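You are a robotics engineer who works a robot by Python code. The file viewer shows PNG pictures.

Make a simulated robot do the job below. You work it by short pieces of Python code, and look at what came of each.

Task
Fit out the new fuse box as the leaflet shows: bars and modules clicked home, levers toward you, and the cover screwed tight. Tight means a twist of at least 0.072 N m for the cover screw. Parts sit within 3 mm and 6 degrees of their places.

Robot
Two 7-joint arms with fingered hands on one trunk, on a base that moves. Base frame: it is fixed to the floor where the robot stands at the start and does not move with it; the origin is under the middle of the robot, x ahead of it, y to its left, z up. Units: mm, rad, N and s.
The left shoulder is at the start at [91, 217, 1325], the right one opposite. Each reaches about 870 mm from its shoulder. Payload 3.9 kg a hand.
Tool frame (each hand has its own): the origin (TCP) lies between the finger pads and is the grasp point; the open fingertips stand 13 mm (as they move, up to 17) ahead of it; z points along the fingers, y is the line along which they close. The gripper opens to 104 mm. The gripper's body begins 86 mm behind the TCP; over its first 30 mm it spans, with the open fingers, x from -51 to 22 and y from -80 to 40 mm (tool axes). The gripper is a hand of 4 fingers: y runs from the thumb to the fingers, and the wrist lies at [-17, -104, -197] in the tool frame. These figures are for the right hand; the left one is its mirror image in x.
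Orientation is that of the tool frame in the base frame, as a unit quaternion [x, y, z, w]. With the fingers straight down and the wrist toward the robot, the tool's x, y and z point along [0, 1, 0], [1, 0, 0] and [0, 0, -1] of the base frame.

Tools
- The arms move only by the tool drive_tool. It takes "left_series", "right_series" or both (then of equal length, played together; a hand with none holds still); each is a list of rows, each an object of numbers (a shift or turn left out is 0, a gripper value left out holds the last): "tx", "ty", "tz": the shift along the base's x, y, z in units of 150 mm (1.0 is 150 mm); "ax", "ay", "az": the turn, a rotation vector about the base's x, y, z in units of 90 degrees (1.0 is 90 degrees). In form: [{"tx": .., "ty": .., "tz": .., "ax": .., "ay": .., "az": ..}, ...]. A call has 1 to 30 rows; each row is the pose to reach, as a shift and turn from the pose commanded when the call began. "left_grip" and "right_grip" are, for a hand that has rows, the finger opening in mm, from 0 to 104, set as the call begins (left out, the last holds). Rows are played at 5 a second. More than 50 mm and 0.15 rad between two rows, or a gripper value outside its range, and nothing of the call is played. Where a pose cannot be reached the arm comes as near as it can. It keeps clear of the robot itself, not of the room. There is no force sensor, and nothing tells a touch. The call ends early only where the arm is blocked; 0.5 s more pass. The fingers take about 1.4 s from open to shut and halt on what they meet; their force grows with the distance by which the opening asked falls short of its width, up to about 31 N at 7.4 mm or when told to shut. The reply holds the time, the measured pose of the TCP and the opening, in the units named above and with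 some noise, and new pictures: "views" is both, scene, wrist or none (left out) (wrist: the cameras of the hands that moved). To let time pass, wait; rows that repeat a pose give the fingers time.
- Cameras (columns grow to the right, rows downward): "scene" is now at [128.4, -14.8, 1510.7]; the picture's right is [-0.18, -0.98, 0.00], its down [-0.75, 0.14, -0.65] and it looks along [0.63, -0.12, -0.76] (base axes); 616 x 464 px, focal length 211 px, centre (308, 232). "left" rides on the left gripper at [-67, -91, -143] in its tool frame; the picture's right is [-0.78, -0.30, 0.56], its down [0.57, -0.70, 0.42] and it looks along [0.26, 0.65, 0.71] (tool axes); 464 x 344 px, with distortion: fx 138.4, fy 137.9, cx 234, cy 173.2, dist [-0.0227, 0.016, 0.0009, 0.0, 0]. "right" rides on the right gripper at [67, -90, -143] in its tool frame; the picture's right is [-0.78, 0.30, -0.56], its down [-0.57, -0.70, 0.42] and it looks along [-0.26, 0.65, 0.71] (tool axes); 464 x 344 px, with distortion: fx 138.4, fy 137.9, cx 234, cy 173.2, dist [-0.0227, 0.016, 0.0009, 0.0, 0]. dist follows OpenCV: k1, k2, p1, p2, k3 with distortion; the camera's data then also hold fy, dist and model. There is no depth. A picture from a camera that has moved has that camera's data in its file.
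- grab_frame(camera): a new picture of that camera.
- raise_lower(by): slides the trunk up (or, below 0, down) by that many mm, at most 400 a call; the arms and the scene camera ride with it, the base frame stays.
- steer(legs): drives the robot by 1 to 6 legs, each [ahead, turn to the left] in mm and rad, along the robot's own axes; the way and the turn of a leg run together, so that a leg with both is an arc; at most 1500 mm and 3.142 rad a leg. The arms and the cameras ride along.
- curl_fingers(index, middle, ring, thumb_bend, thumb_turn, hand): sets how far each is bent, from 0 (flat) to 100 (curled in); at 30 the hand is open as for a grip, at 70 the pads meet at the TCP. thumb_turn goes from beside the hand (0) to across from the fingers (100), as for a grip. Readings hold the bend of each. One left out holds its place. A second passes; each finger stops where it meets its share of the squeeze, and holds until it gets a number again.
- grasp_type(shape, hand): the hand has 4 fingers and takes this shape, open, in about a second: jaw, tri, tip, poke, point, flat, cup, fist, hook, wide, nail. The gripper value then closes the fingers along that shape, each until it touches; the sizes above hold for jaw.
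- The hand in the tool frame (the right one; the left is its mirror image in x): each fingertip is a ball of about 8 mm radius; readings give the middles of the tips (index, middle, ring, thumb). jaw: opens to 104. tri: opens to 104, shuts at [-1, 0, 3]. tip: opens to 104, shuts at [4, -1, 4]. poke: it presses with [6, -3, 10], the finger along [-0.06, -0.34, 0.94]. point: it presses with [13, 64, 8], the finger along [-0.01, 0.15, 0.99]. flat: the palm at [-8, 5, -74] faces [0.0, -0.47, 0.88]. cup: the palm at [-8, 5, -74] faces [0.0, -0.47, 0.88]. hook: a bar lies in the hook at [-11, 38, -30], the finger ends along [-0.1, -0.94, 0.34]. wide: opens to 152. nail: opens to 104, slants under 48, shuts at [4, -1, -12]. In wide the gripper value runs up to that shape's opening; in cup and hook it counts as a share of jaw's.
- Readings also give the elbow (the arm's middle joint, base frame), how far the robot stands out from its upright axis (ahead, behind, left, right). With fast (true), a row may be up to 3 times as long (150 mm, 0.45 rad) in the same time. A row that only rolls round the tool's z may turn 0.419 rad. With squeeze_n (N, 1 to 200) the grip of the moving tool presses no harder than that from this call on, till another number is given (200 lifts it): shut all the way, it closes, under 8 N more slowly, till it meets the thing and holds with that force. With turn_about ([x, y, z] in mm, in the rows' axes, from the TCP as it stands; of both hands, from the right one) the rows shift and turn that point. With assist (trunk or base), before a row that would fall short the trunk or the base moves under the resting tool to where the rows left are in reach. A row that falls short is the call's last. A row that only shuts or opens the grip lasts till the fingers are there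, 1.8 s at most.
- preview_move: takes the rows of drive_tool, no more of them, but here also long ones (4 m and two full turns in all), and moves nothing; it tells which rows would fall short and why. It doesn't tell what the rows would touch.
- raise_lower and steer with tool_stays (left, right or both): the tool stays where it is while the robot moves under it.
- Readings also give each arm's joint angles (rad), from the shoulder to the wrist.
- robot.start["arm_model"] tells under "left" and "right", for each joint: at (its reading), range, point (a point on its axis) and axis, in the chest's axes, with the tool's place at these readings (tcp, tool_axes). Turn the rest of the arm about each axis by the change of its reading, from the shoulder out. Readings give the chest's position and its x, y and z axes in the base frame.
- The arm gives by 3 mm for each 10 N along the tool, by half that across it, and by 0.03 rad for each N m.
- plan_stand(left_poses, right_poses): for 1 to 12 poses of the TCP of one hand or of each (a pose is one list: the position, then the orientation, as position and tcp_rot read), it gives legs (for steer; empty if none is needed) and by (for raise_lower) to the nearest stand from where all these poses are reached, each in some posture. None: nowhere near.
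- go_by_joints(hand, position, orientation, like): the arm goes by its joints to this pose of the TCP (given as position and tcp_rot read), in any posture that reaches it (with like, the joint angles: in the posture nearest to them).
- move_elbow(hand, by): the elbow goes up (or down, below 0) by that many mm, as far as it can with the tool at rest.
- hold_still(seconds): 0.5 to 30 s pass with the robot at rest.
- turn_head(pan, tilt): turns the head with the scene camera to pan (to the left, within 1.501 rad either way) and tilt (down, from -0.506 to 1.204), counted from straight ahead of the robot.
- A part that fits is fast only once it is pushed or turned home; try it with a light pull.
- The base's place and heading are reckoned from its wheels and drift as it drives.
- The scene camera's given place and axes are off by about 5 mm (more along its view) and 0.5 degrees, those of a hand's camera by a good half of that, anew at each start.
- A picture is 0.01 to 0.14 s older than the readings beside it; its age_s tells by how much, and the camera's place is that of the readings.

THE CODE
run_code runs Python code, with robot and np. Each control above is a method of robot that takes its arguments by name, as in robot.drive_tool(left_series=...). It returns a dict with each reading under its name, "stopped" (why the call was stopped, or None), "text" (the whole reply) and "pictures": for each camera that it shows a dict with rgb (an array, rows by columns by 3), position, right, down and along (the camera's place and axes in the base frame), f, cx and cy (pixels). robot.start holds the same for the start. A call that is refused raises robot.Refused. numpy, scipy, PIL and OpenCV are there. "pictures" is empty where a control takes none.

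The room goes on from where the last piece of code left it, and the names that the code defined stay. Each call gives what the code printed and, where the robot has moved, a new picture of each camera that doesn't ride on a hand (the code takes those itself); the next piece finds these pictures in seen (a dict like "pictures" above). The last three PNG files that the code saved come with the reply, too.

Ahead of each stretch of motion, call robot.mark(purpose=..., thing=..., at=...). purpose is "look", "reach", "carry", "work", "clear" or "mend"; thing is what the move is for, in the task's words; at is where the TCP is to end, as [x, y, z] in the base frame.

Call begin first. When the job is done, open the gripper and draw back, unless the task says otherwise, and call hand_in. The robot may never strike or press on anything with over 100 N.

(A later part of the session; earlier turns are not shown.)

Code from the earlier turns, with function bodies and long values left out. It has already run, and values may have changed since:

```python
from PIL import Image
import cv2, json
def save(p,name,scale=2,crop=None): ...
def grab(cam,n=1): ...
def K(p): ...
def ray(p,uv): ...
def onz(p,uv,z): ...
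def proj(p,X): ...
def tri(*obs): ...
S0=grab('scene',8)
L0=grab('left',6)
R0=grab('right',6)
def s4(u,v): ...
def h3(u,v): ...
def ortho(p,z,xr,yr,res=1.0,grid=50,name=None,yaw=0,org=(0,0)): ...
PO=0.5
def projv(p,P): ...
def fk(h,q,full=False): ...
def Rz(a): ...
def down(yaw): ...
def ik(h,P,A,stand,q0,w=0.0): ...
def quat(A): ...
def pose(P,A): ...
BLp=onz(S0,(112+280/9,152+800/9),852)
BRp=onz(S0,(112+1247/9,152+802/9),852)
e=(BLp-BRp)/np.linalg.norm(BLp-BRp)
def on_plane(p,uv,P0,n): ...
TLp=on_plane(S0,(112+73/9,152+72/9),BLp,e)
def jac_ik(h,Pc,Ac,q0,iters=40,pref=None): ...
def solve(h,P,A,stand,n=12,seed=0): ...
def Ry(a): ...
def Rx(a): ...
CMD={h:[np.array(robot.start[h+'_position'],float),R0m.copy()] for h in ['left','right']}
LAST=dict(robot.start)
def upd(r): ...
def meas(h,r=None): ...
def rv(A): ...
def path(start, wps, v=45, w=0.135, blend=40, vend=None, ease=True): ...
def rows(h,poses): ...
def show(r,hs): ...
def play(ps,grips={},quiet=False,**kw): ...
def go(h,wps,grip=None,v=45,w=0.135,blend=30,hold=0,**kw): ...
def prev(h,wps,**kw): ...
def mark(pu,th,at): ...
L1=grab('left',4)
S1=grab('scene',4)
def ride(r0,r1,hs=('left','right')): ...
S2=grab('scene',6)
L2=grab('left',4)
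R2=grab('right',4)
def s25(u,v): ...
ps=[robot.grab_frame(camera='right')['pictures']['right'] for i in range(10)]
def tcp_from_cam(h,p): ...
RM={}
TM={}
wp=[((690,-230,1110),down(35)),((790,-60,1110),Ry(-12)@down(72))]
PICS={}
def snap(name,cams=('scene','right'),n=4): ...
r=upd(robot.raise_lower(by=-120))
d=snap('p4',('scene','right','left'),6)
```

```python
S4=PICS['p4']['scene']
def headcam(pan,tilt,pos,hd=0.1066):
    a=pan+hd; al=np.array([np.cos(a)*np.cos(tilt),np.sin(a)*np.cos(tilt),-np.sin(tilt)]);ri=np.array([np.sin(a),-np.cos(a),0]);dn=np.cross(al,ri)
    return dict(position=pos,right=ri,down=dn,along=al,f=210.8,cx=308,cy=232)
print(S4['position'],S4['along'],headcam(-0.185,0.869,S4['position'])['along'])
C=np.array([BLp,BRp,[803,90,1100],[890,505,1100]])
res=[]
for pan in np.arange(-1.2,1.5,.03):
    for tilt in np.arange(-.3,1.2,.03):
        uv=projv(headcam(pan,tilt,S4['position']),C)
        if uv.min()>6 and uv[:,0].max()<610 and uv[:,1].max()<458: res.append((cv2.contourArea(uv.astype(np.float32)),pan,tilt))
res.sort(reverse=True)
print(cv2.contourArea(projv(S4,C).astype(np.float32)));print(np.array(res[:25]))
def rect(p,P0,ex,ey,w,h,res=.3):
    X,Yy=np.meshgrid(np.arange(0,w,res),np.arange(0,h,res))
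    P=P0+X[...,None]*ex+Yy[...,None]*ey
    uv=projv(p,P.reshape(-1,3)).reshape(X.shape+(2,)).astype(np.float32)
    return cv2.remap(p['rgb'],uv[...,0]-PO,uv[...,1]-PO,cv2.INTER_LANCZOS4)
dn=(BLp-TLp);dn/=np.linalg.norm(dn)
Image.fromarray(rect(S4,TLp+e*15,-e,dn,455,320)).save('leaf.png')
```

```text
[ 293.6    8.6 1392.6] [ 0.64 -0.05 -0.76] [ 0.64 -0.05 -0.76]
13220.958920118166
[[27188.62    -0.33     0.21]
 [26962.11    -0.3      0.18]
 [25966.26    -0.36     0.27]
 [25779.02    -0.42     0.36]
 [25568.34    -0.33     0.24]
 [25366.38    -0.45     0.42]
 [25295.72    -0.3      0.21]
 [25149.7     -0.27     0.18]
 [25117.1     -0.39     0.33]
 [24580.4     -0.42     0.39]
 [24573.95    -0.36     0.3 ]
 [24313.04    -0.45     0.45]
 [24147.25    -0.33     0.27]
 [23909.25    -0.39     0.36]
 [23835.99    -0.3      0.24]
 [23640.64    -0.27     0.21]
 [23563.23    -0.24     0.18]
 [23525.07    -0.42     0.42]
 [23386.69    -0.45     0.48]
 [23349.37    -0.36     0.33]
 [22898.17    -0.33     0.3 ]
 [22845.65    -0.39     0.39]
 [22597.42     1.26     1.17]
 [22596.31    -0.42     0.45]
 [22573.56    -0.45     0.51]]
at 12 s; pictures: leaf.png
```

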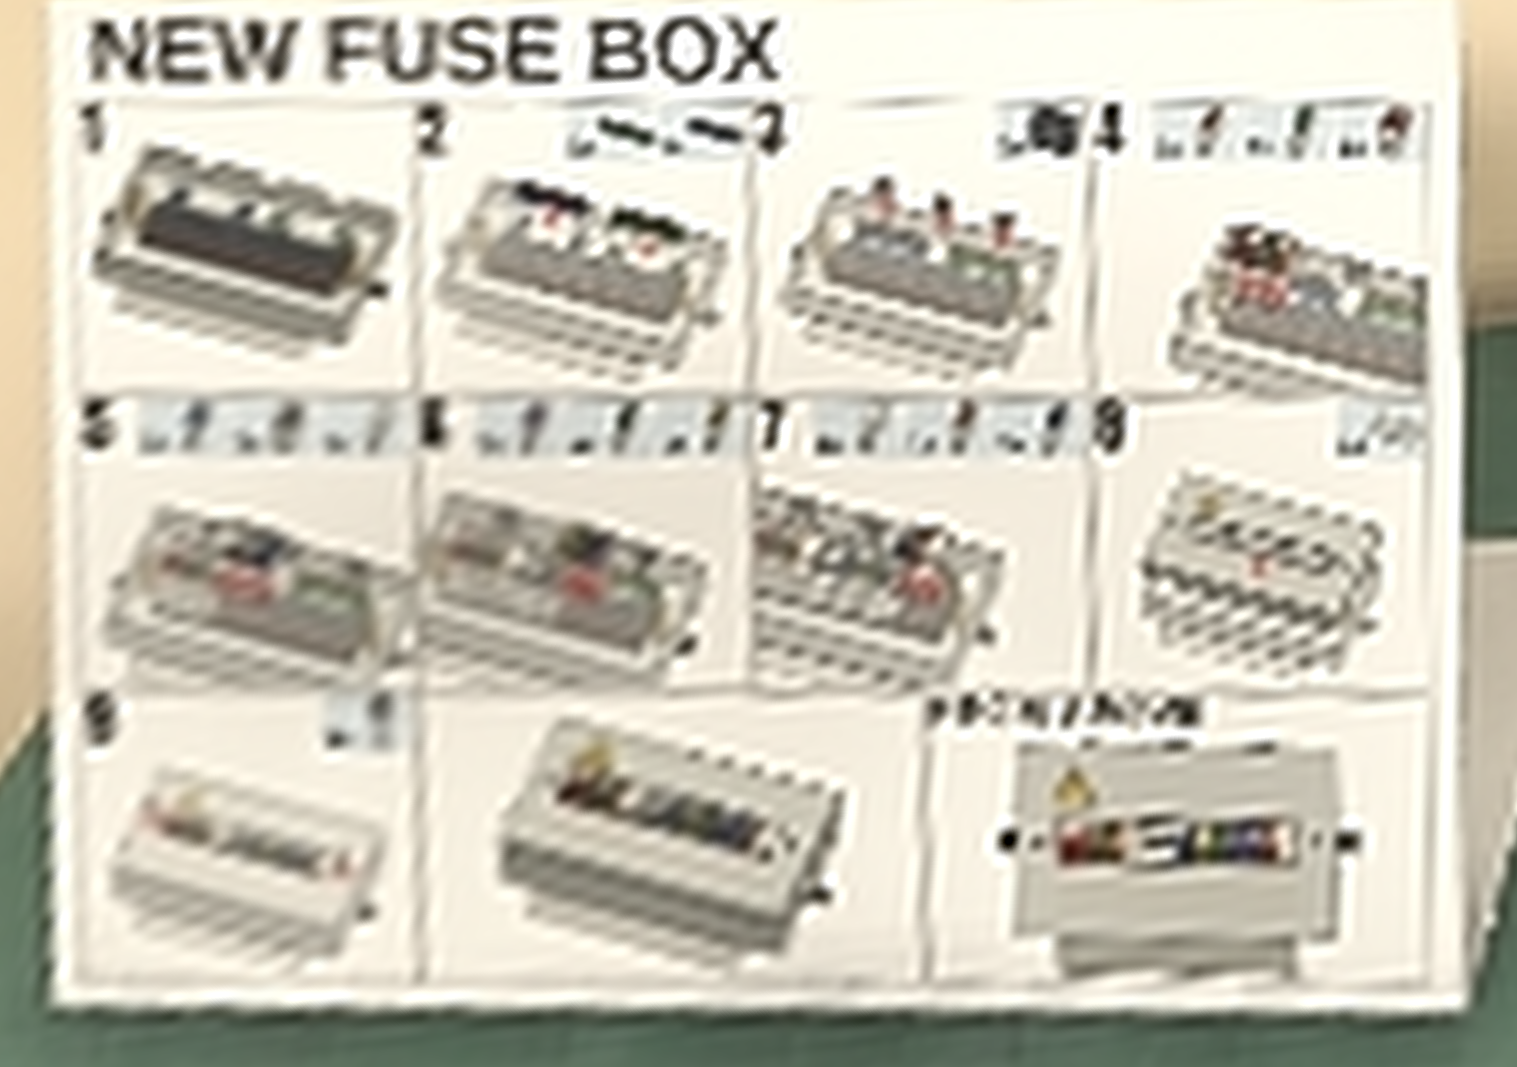

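```python
mark('look','leaflet',CMD['right'][0])
r=upd(robot.turn_head(pan=-0.32,tilt=0.23))
d=snap('p5',('scene',),8);S5=d['scene']
save(S5,'s.png',5,(0,230,260,464))
Image.fromarray(rect(S5,TLp+e*15,-e,dn,455,320)).save('leaf.png')
```

```text
at 14 s; pictures: scene, s.png, leaf.png
```

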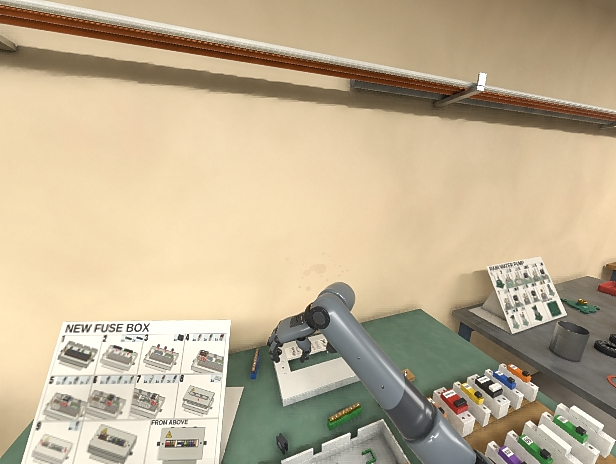

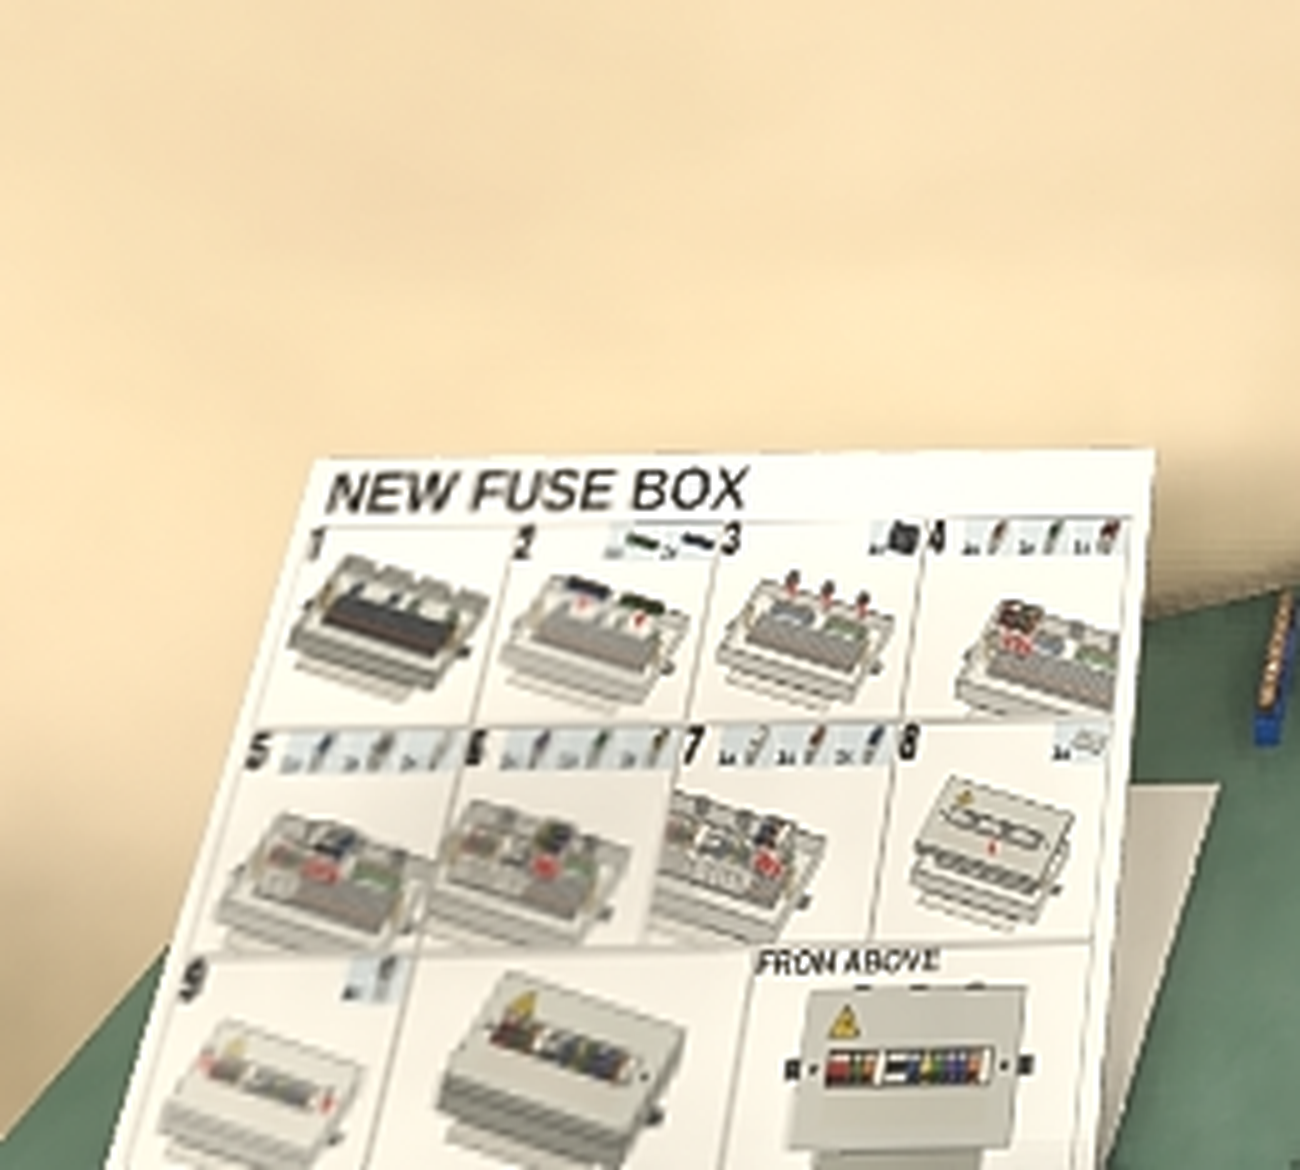

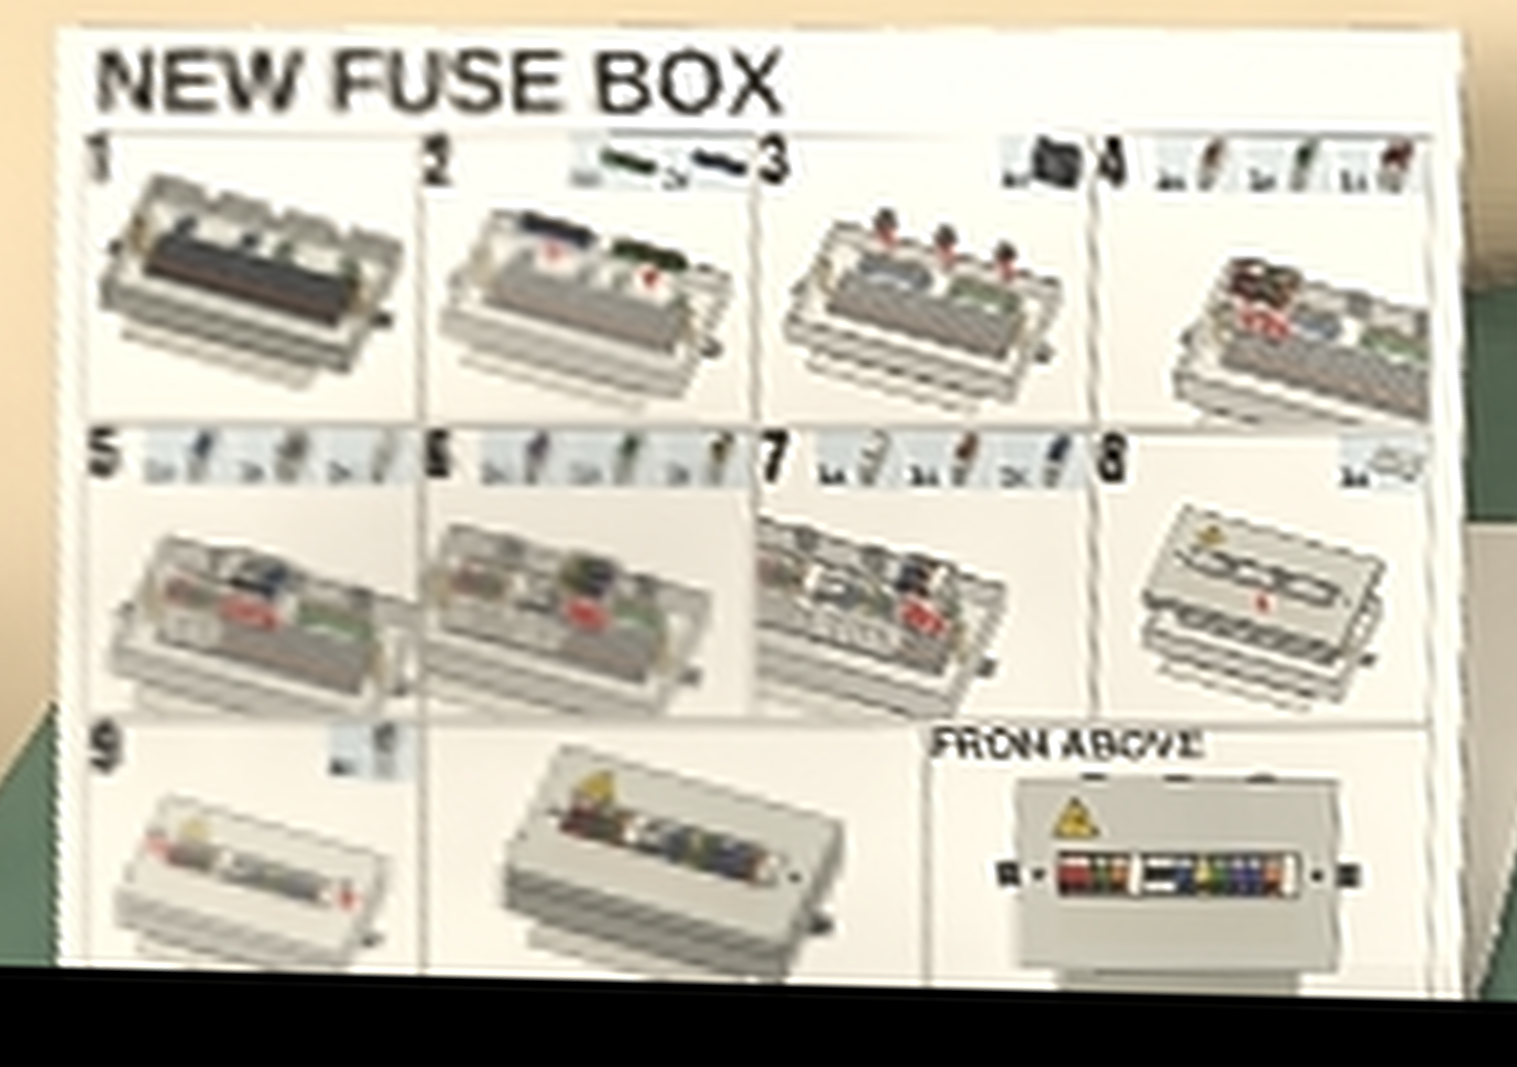

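```python
mark('look','fuse box and blue bar',CMD['right'][0])
r=upd(robot.turn_head(pan=-0.25,tilt=0.6))
d=snap('p6',('scene','right','left'),6)
from PIL import ImageDraw
def zoom(p,c,half=20,s=12,pts=None,segs=None,gamma=1.0,ticks=True):
    if len(c)==3: c=projv(p,c)[0]
    hx,hy=(half,half) if np.isscalar(half) else half
    x0,y0=int(round(c[0]-hx)),int(round(c[1]-hy))
    rgb=p['rgb'] if gamma==1 else (255*(p['rgb']/255.)**gamma).astype(np.uint8)
    im=Image.fromarray(rgb).crop((x0,y0,x0+2*hx,y0+2*hy)).resize((int(2*hx*s),int(2*hy*s)),Image.BICUBIC)
    dr=ImageDraw.Draw(im)
    st=5 if s>=8 else 10 if s>=4 else 20
    if ticks:
        for x in range((x0//st+1)*st,x0+2*hx,st): dr.line([((x-x0)*s,0),((x-x0)*s,6)],fill=(255,255,0));dr.text(((x-x0)*s-8,7),str(x),fill=(255,255,0))
        for y in range((y0//st+1)*st,y0+2*hy,st): dr.line([(0,(y-y0)*s),(6,(y-y0)*s)],fill=(255,255,0));dr.text((8,(y-y0)*s-5),str(y),fill=(255,255,0))
    if pts is not None:
        for u,v in projv(p,pts):
            x,y=(u-x0)*s,(v-y0)*s;dr.ellipse([x-2,y-2,x+2,y+2],outline=(255,0,255))
    if segs is not None:
        for sg in segs:
            uv=projv(p,np.linspace(sg[0],sg[1],6));dr.line([((u-x0)*s,(v-y0)*s) for u,v in uv],fill=(255,0,255),width=1)
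    return im
def sheet(ims,name,cols=3):
    w=max(i.width for i in ims);h=max(i.height for i in ims);n=len(ims);cols=min(cols,n)
    o=Image.new('RGB',(cols*(w+4),((n+cols-1)//cols)*(h+4)))
    for k,i in enumerate(ims):o.paste(i,((k%cols)*(w+4),(k//cols)*(h+4)))
    o.save(name)
B=(920,45,862)
sheet([zoom(PICS[a][b],B,20,12) for a,b in [('p2','right'),('p3','right'),('p4','right'),('p4','scene'),('p5','scene'),('p6','scene')]],'z.png')
for k in ['p2','p3','p4','p6']:
    P,A=meas('right',PICS[k]['read']);p=PICS[k]['right'];print(k,P,A.T@(p['position']-P),np.degrees(rv(A.T@np.array([p['right'],p['down'],p['along']]).T@RM['right'].T)))
```

```text
p2 [ 571.4 -383.1 1106.2] [  66.77  -92.27 -143.73] [-0.1 -0.2  0. ]
p3 [ 788.5  -60.1 1110.9] [  68.36  -91.12 -142.6 ] [ 0.   -0.34 -0.06]
p4 [787.8 -60.7 991.7] [  67.55  -89.78 -142.5 ] [-0.16 -0.16  0.02]
p6 [787.9 -60.6 991.6] [  67.86  -89.8  -142.42] [-0.17 -0.26  0.04]
at 15 s; pictures: scene, z.png
```

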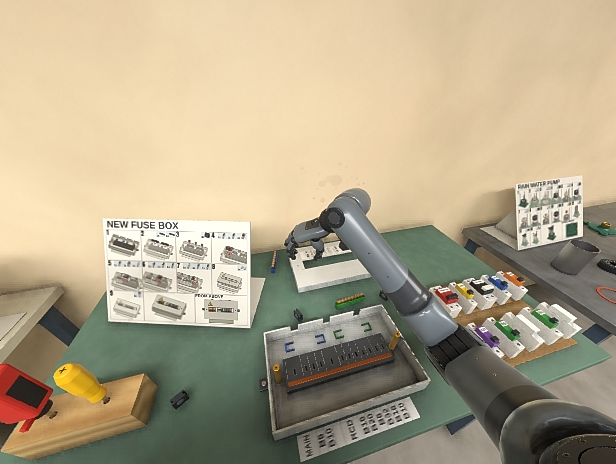

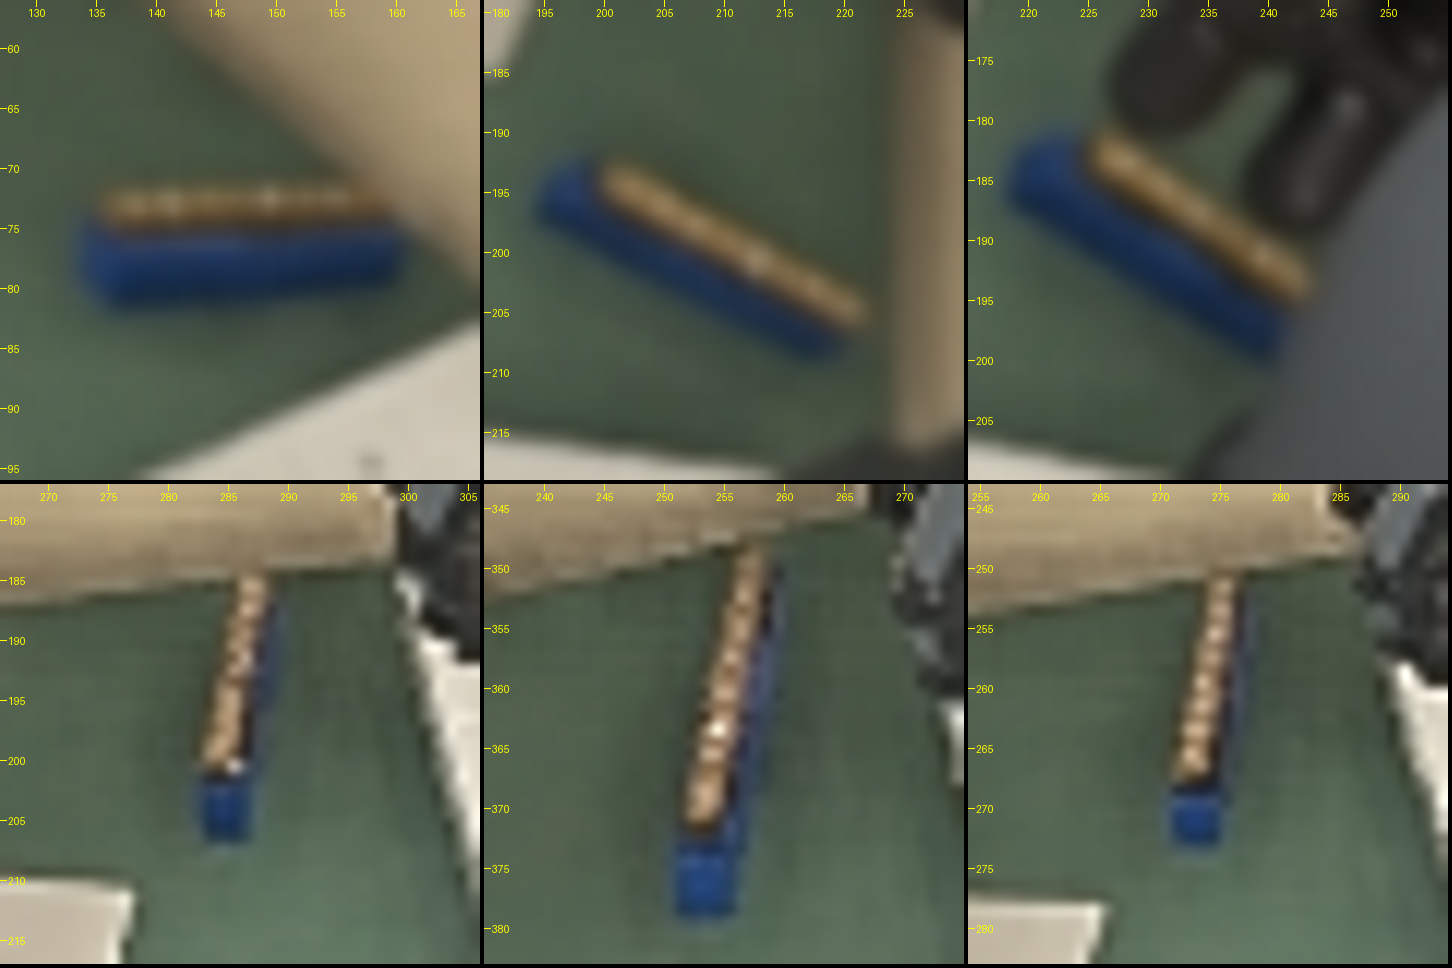

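```python
def P_(k,c): return PICS[k][c]
n=tri((P_('p3','right'),(199.8,193.3)),(P_('p2','right'),(135.5,72.5)),(P_('p4','right'),(225.5,182.2)));print(n)
f=tri((P_('p3','right'),(222,205)),(P_('p2','right'),(160,72)));print(f)
print(tri((P_('p4','scene'),(284.3,199.8)),(P_('p3','right'),(199.8,193.3)),(P_('p2','right'),(135.5,72.5))))
for k,a,b,c in [('p4',(284.7,207),(284.3,199.8),(287.3,184.3)),('p5',(253.3,379.2),(253.2,371),(257.7,348)),('p6',(273,273.4),(272.8,267.3),(275.5,250.3))]:
    p=P_(k,'scene');print(k,onz(p,a,852),onz(p,b,874),onz(p,c,874))
for k,a,b in [('p3',(199.8,193.3),(222,205)),('p2',(135.5,72.5),(160,72)),('p4',(225.5,182.2),(243.5,193.3))]:
    p=P_(k,'right');print(k,onz(p,a,874),onz(p,b,874))
for k,a,b in [('p3',(194.5,197.5),(218,209.3)),('p2',(136,82),(159.5,79.8)),('p4',(218.5,187.3),(239.5,200.3))]:
    p=P_(k,'right');print(k,'bottom edge',onz(p,a,852),onz(p,b,852))
# table height from leaflet foot corners
print(tri((P_('p3','right'),h3(573,556)),(P_('p4','right'),h3(642,519)),(P_('p2','right'),h3(366,224))))
print(tri((P_('p3','right'),h3(396,438)),(P_('p4','right'),h3(441,360)),(P_('p2','right'),h3(77,205))))
sheet([zoom(P_('p4','right'),(88,300),(45,44),8),zoom(P_('p3','right'),(75,300),(45,44),8)],'z.png')
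```

```text
(array([864.88,  39.21, 886.08]), [1.2, 1.7, 2.9])
(array([958.51,  28.8 , 885.61]), [2.0, 2.0])
(array([871.15,  45.04, 884.91]), [7.0, 5.0, 2.1])
p4 [877.91  50.19 852.  ] [893.12  49.71 874.  ] [985.3   37.29 874.  ]
p5 [867.39  49.53 852.  ] [876.07  48.88 874.  ] [969.77  36.74 874.  ]
p6 [873.01  49.86 852.  ] [881.98  48.48 874.  ] [979.22  37.05 874.  ]
p3 [872.74  46.21 874.  ] [966.36  35.12 874.  ]
p2 [880.13  53.5  874.  ] [976.16  39.29 874.  ]
p4 [872.22  44.83 874.  ] [942.77  38.55 874.  ]
p3 bottom edge [869.61  36.84 852.  ] [968.3   24.62 852.  ]
p2 bottom edge [869.17  40.04 852.  ] [965.77  28.16 852.  ]
p4 bottom edge [868.57  35.83 852.  ] [950.49  25.22 852.  ]
(array([845.37,  68.01, 857.84]), [0.7, 1.6, 1.0])
(array([665.13, 108.53, 856.87]), [0.6, 1.2, 0.7])
at 15 s; pictures: z.png
```

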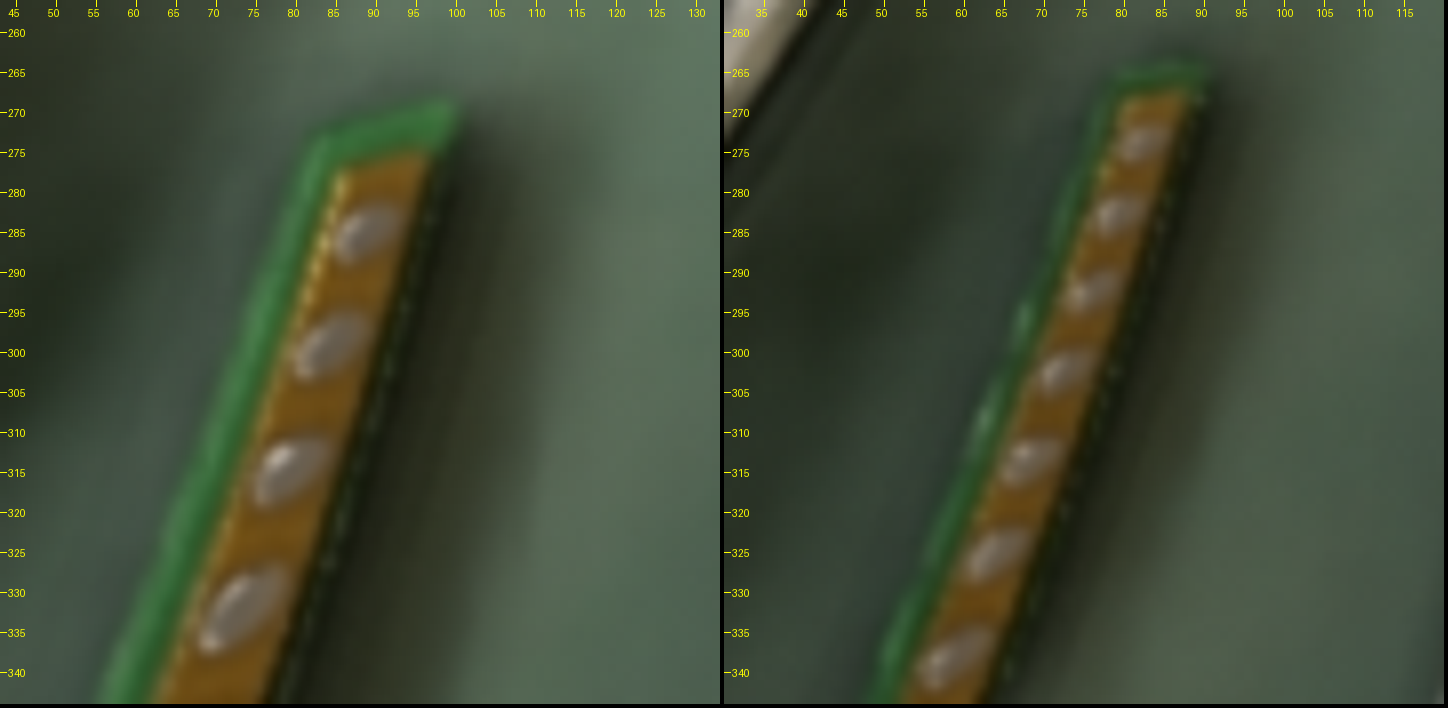

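```python
from scipy import ndimage as ndi
PAR={};SIG={}
def addp(sig=None,**kw):
    for k,v in kw.items(): PAR[k]=float(v);SIG[k]=sig
def frame(x,y,yaw):
    c,s=np.cos(np.radians(yaw)),np.sin(np.radians(yaw))
    return lambda u,v,z:np.array([x+c*u-s*v,y+s*u+c*v,z])
def rectsegs(F,u0,u1,v0,v1,z,pre):
    return {pre+'F':(F(u0,v0,z),F(u0,v1,z)),pre+'B':(F(u1,v0,z),F(u1,v1,z)),pre+'R':(F(u0,v0,z),F(u1,v0,z)),pre+'L':(F(u0,v1,z),F(u1,v1,z))}
addp(30,tz=856,bx=540,by=-110,bD=190,bW=330,bH=47,cx=885,cy=-190,cD=195,cW=335,cH=25,wu=5,wD=48,wW=255,
     su0=-137,su1=-95,sW=252,sv=0,tu0=-170,tu1=470,tv0=-680,tv1=680,lx=708,ly=318,lW=420,lH=298,ou=-24,oD=8,oz=22,oW=250,ru=0,rD=70,rW=256,rz=18)
addp(5,byaw=6.3,cyaw=6.3,lyaw=-10.7,ltilt=28,tyaw=6.3,lz=2)
def model(q):
    S={};F=frame(q['bx'],q['by'],q['byaw']);tz=q['tz']
    S.update(rectsegs(F,-q['bD']/2,q['bD']/2,-q['bW']/2,q['bW']/2,tz+q['bH'],'box'))
    S.update(rectsegs(F,q['su0'],q['su1'],q['sv']-q['sW']/2,q['sv']+q['sW']/2,tz+.3,'strip'))
    S.update(rectsegs(F,q['ou']-q['oD']/2,q['ou']+q['oD']/2,-q['oW']/2,q['oW']/2,tz+q['oz'],'or'))
    S.update(rectsegs(F,q['ru']-q['rD']/2,q['ru']+q['rD']/2,-q['rW']/2,q['rW']/2,tz+q['rz'],'rail'))
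    S.update(rectsegs(frame(q['bx'],q['by'],q['tyaw']),q['tu0'],q['tu1'],q['tv0'],q['tv1'],tz,'tab'))
    C=frame(q['cx'],q['cy'],q['cyaw'])
    S.update(rectsegs(C,-q['cD']/2,q['cD']/2,-q['cW']/2,q['cW']/2,tz+q['cH'],'cov'))
    S.update(rectsegs(C,-q['cD']/2,q['cD']/2,-q['cW']/2,q['cW']/2,tz,'covb'))
    S.update(rectsegs(C,q['wu']-q['wD']/2,q['wu']+q['wD']/2,-q['wW']/2,q['wW']/2,tz+q['cH'],'win'))
    Lf=frame(q['lx'],q['ly'],q['lyaw']);a=np.radians(q['ltilt']);u=q['lH']*np.sin(a);z0=tz+q['lz'];z=z0+q['lH']*np.cos(a);w=q['lW']/2
    S.update(leafBot=(Lf(0,-w,z0),Lf(0,w,z0)),leafTop=(Lf(u,-w,z),Lf(u,w,z)),leafR=(Lf(0,-w,z0),Lf(u,-w,z)),leafL=(Lf(0,w,z0),Lf(u,w,z)))
    return S
def over(p,S,s=2.5,crop=None,obs=None,col=(255,0,255)):
    crop=crop or (0,0,p['rgb'].shape[1],p['rgb'].shape[0])
    im=Image.fromarray(p['rgb']).crop(crop);im=im.resize((int(im.width*s),int(im.height*s)),Image.BICUBIC);dr=ImageDraw.Draw(im)
    for k,(a,b) in S.items():
        X=np.linspace(a,b,30);ok=(X-p['position'])@p['along']>0.35*np.linalg.norm(X-p['position'],axis=1)
        uv=(projv(p,X[ok])-crop[:2])*s
        if len(uv)>1: dr.line([tuple(x) for x in uv],fill=col,width=1)
    if obs is not None:
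        for u,v in (obs-crop[:2])*s: dr.ellipse([u-1,v-1,u+1,v+1],fill=(0,255,255))
    return im
S=model(PAR)
over(P_('p6','scene'),S,3,(80,200,600,464)).save('a.png');over(P_('p2','right'),S,3).save('b.png');over(P_('p3','right'),S,3).save('c.png')
```

```text
at 15 s; pictures: a.png, b.png, c.png
```

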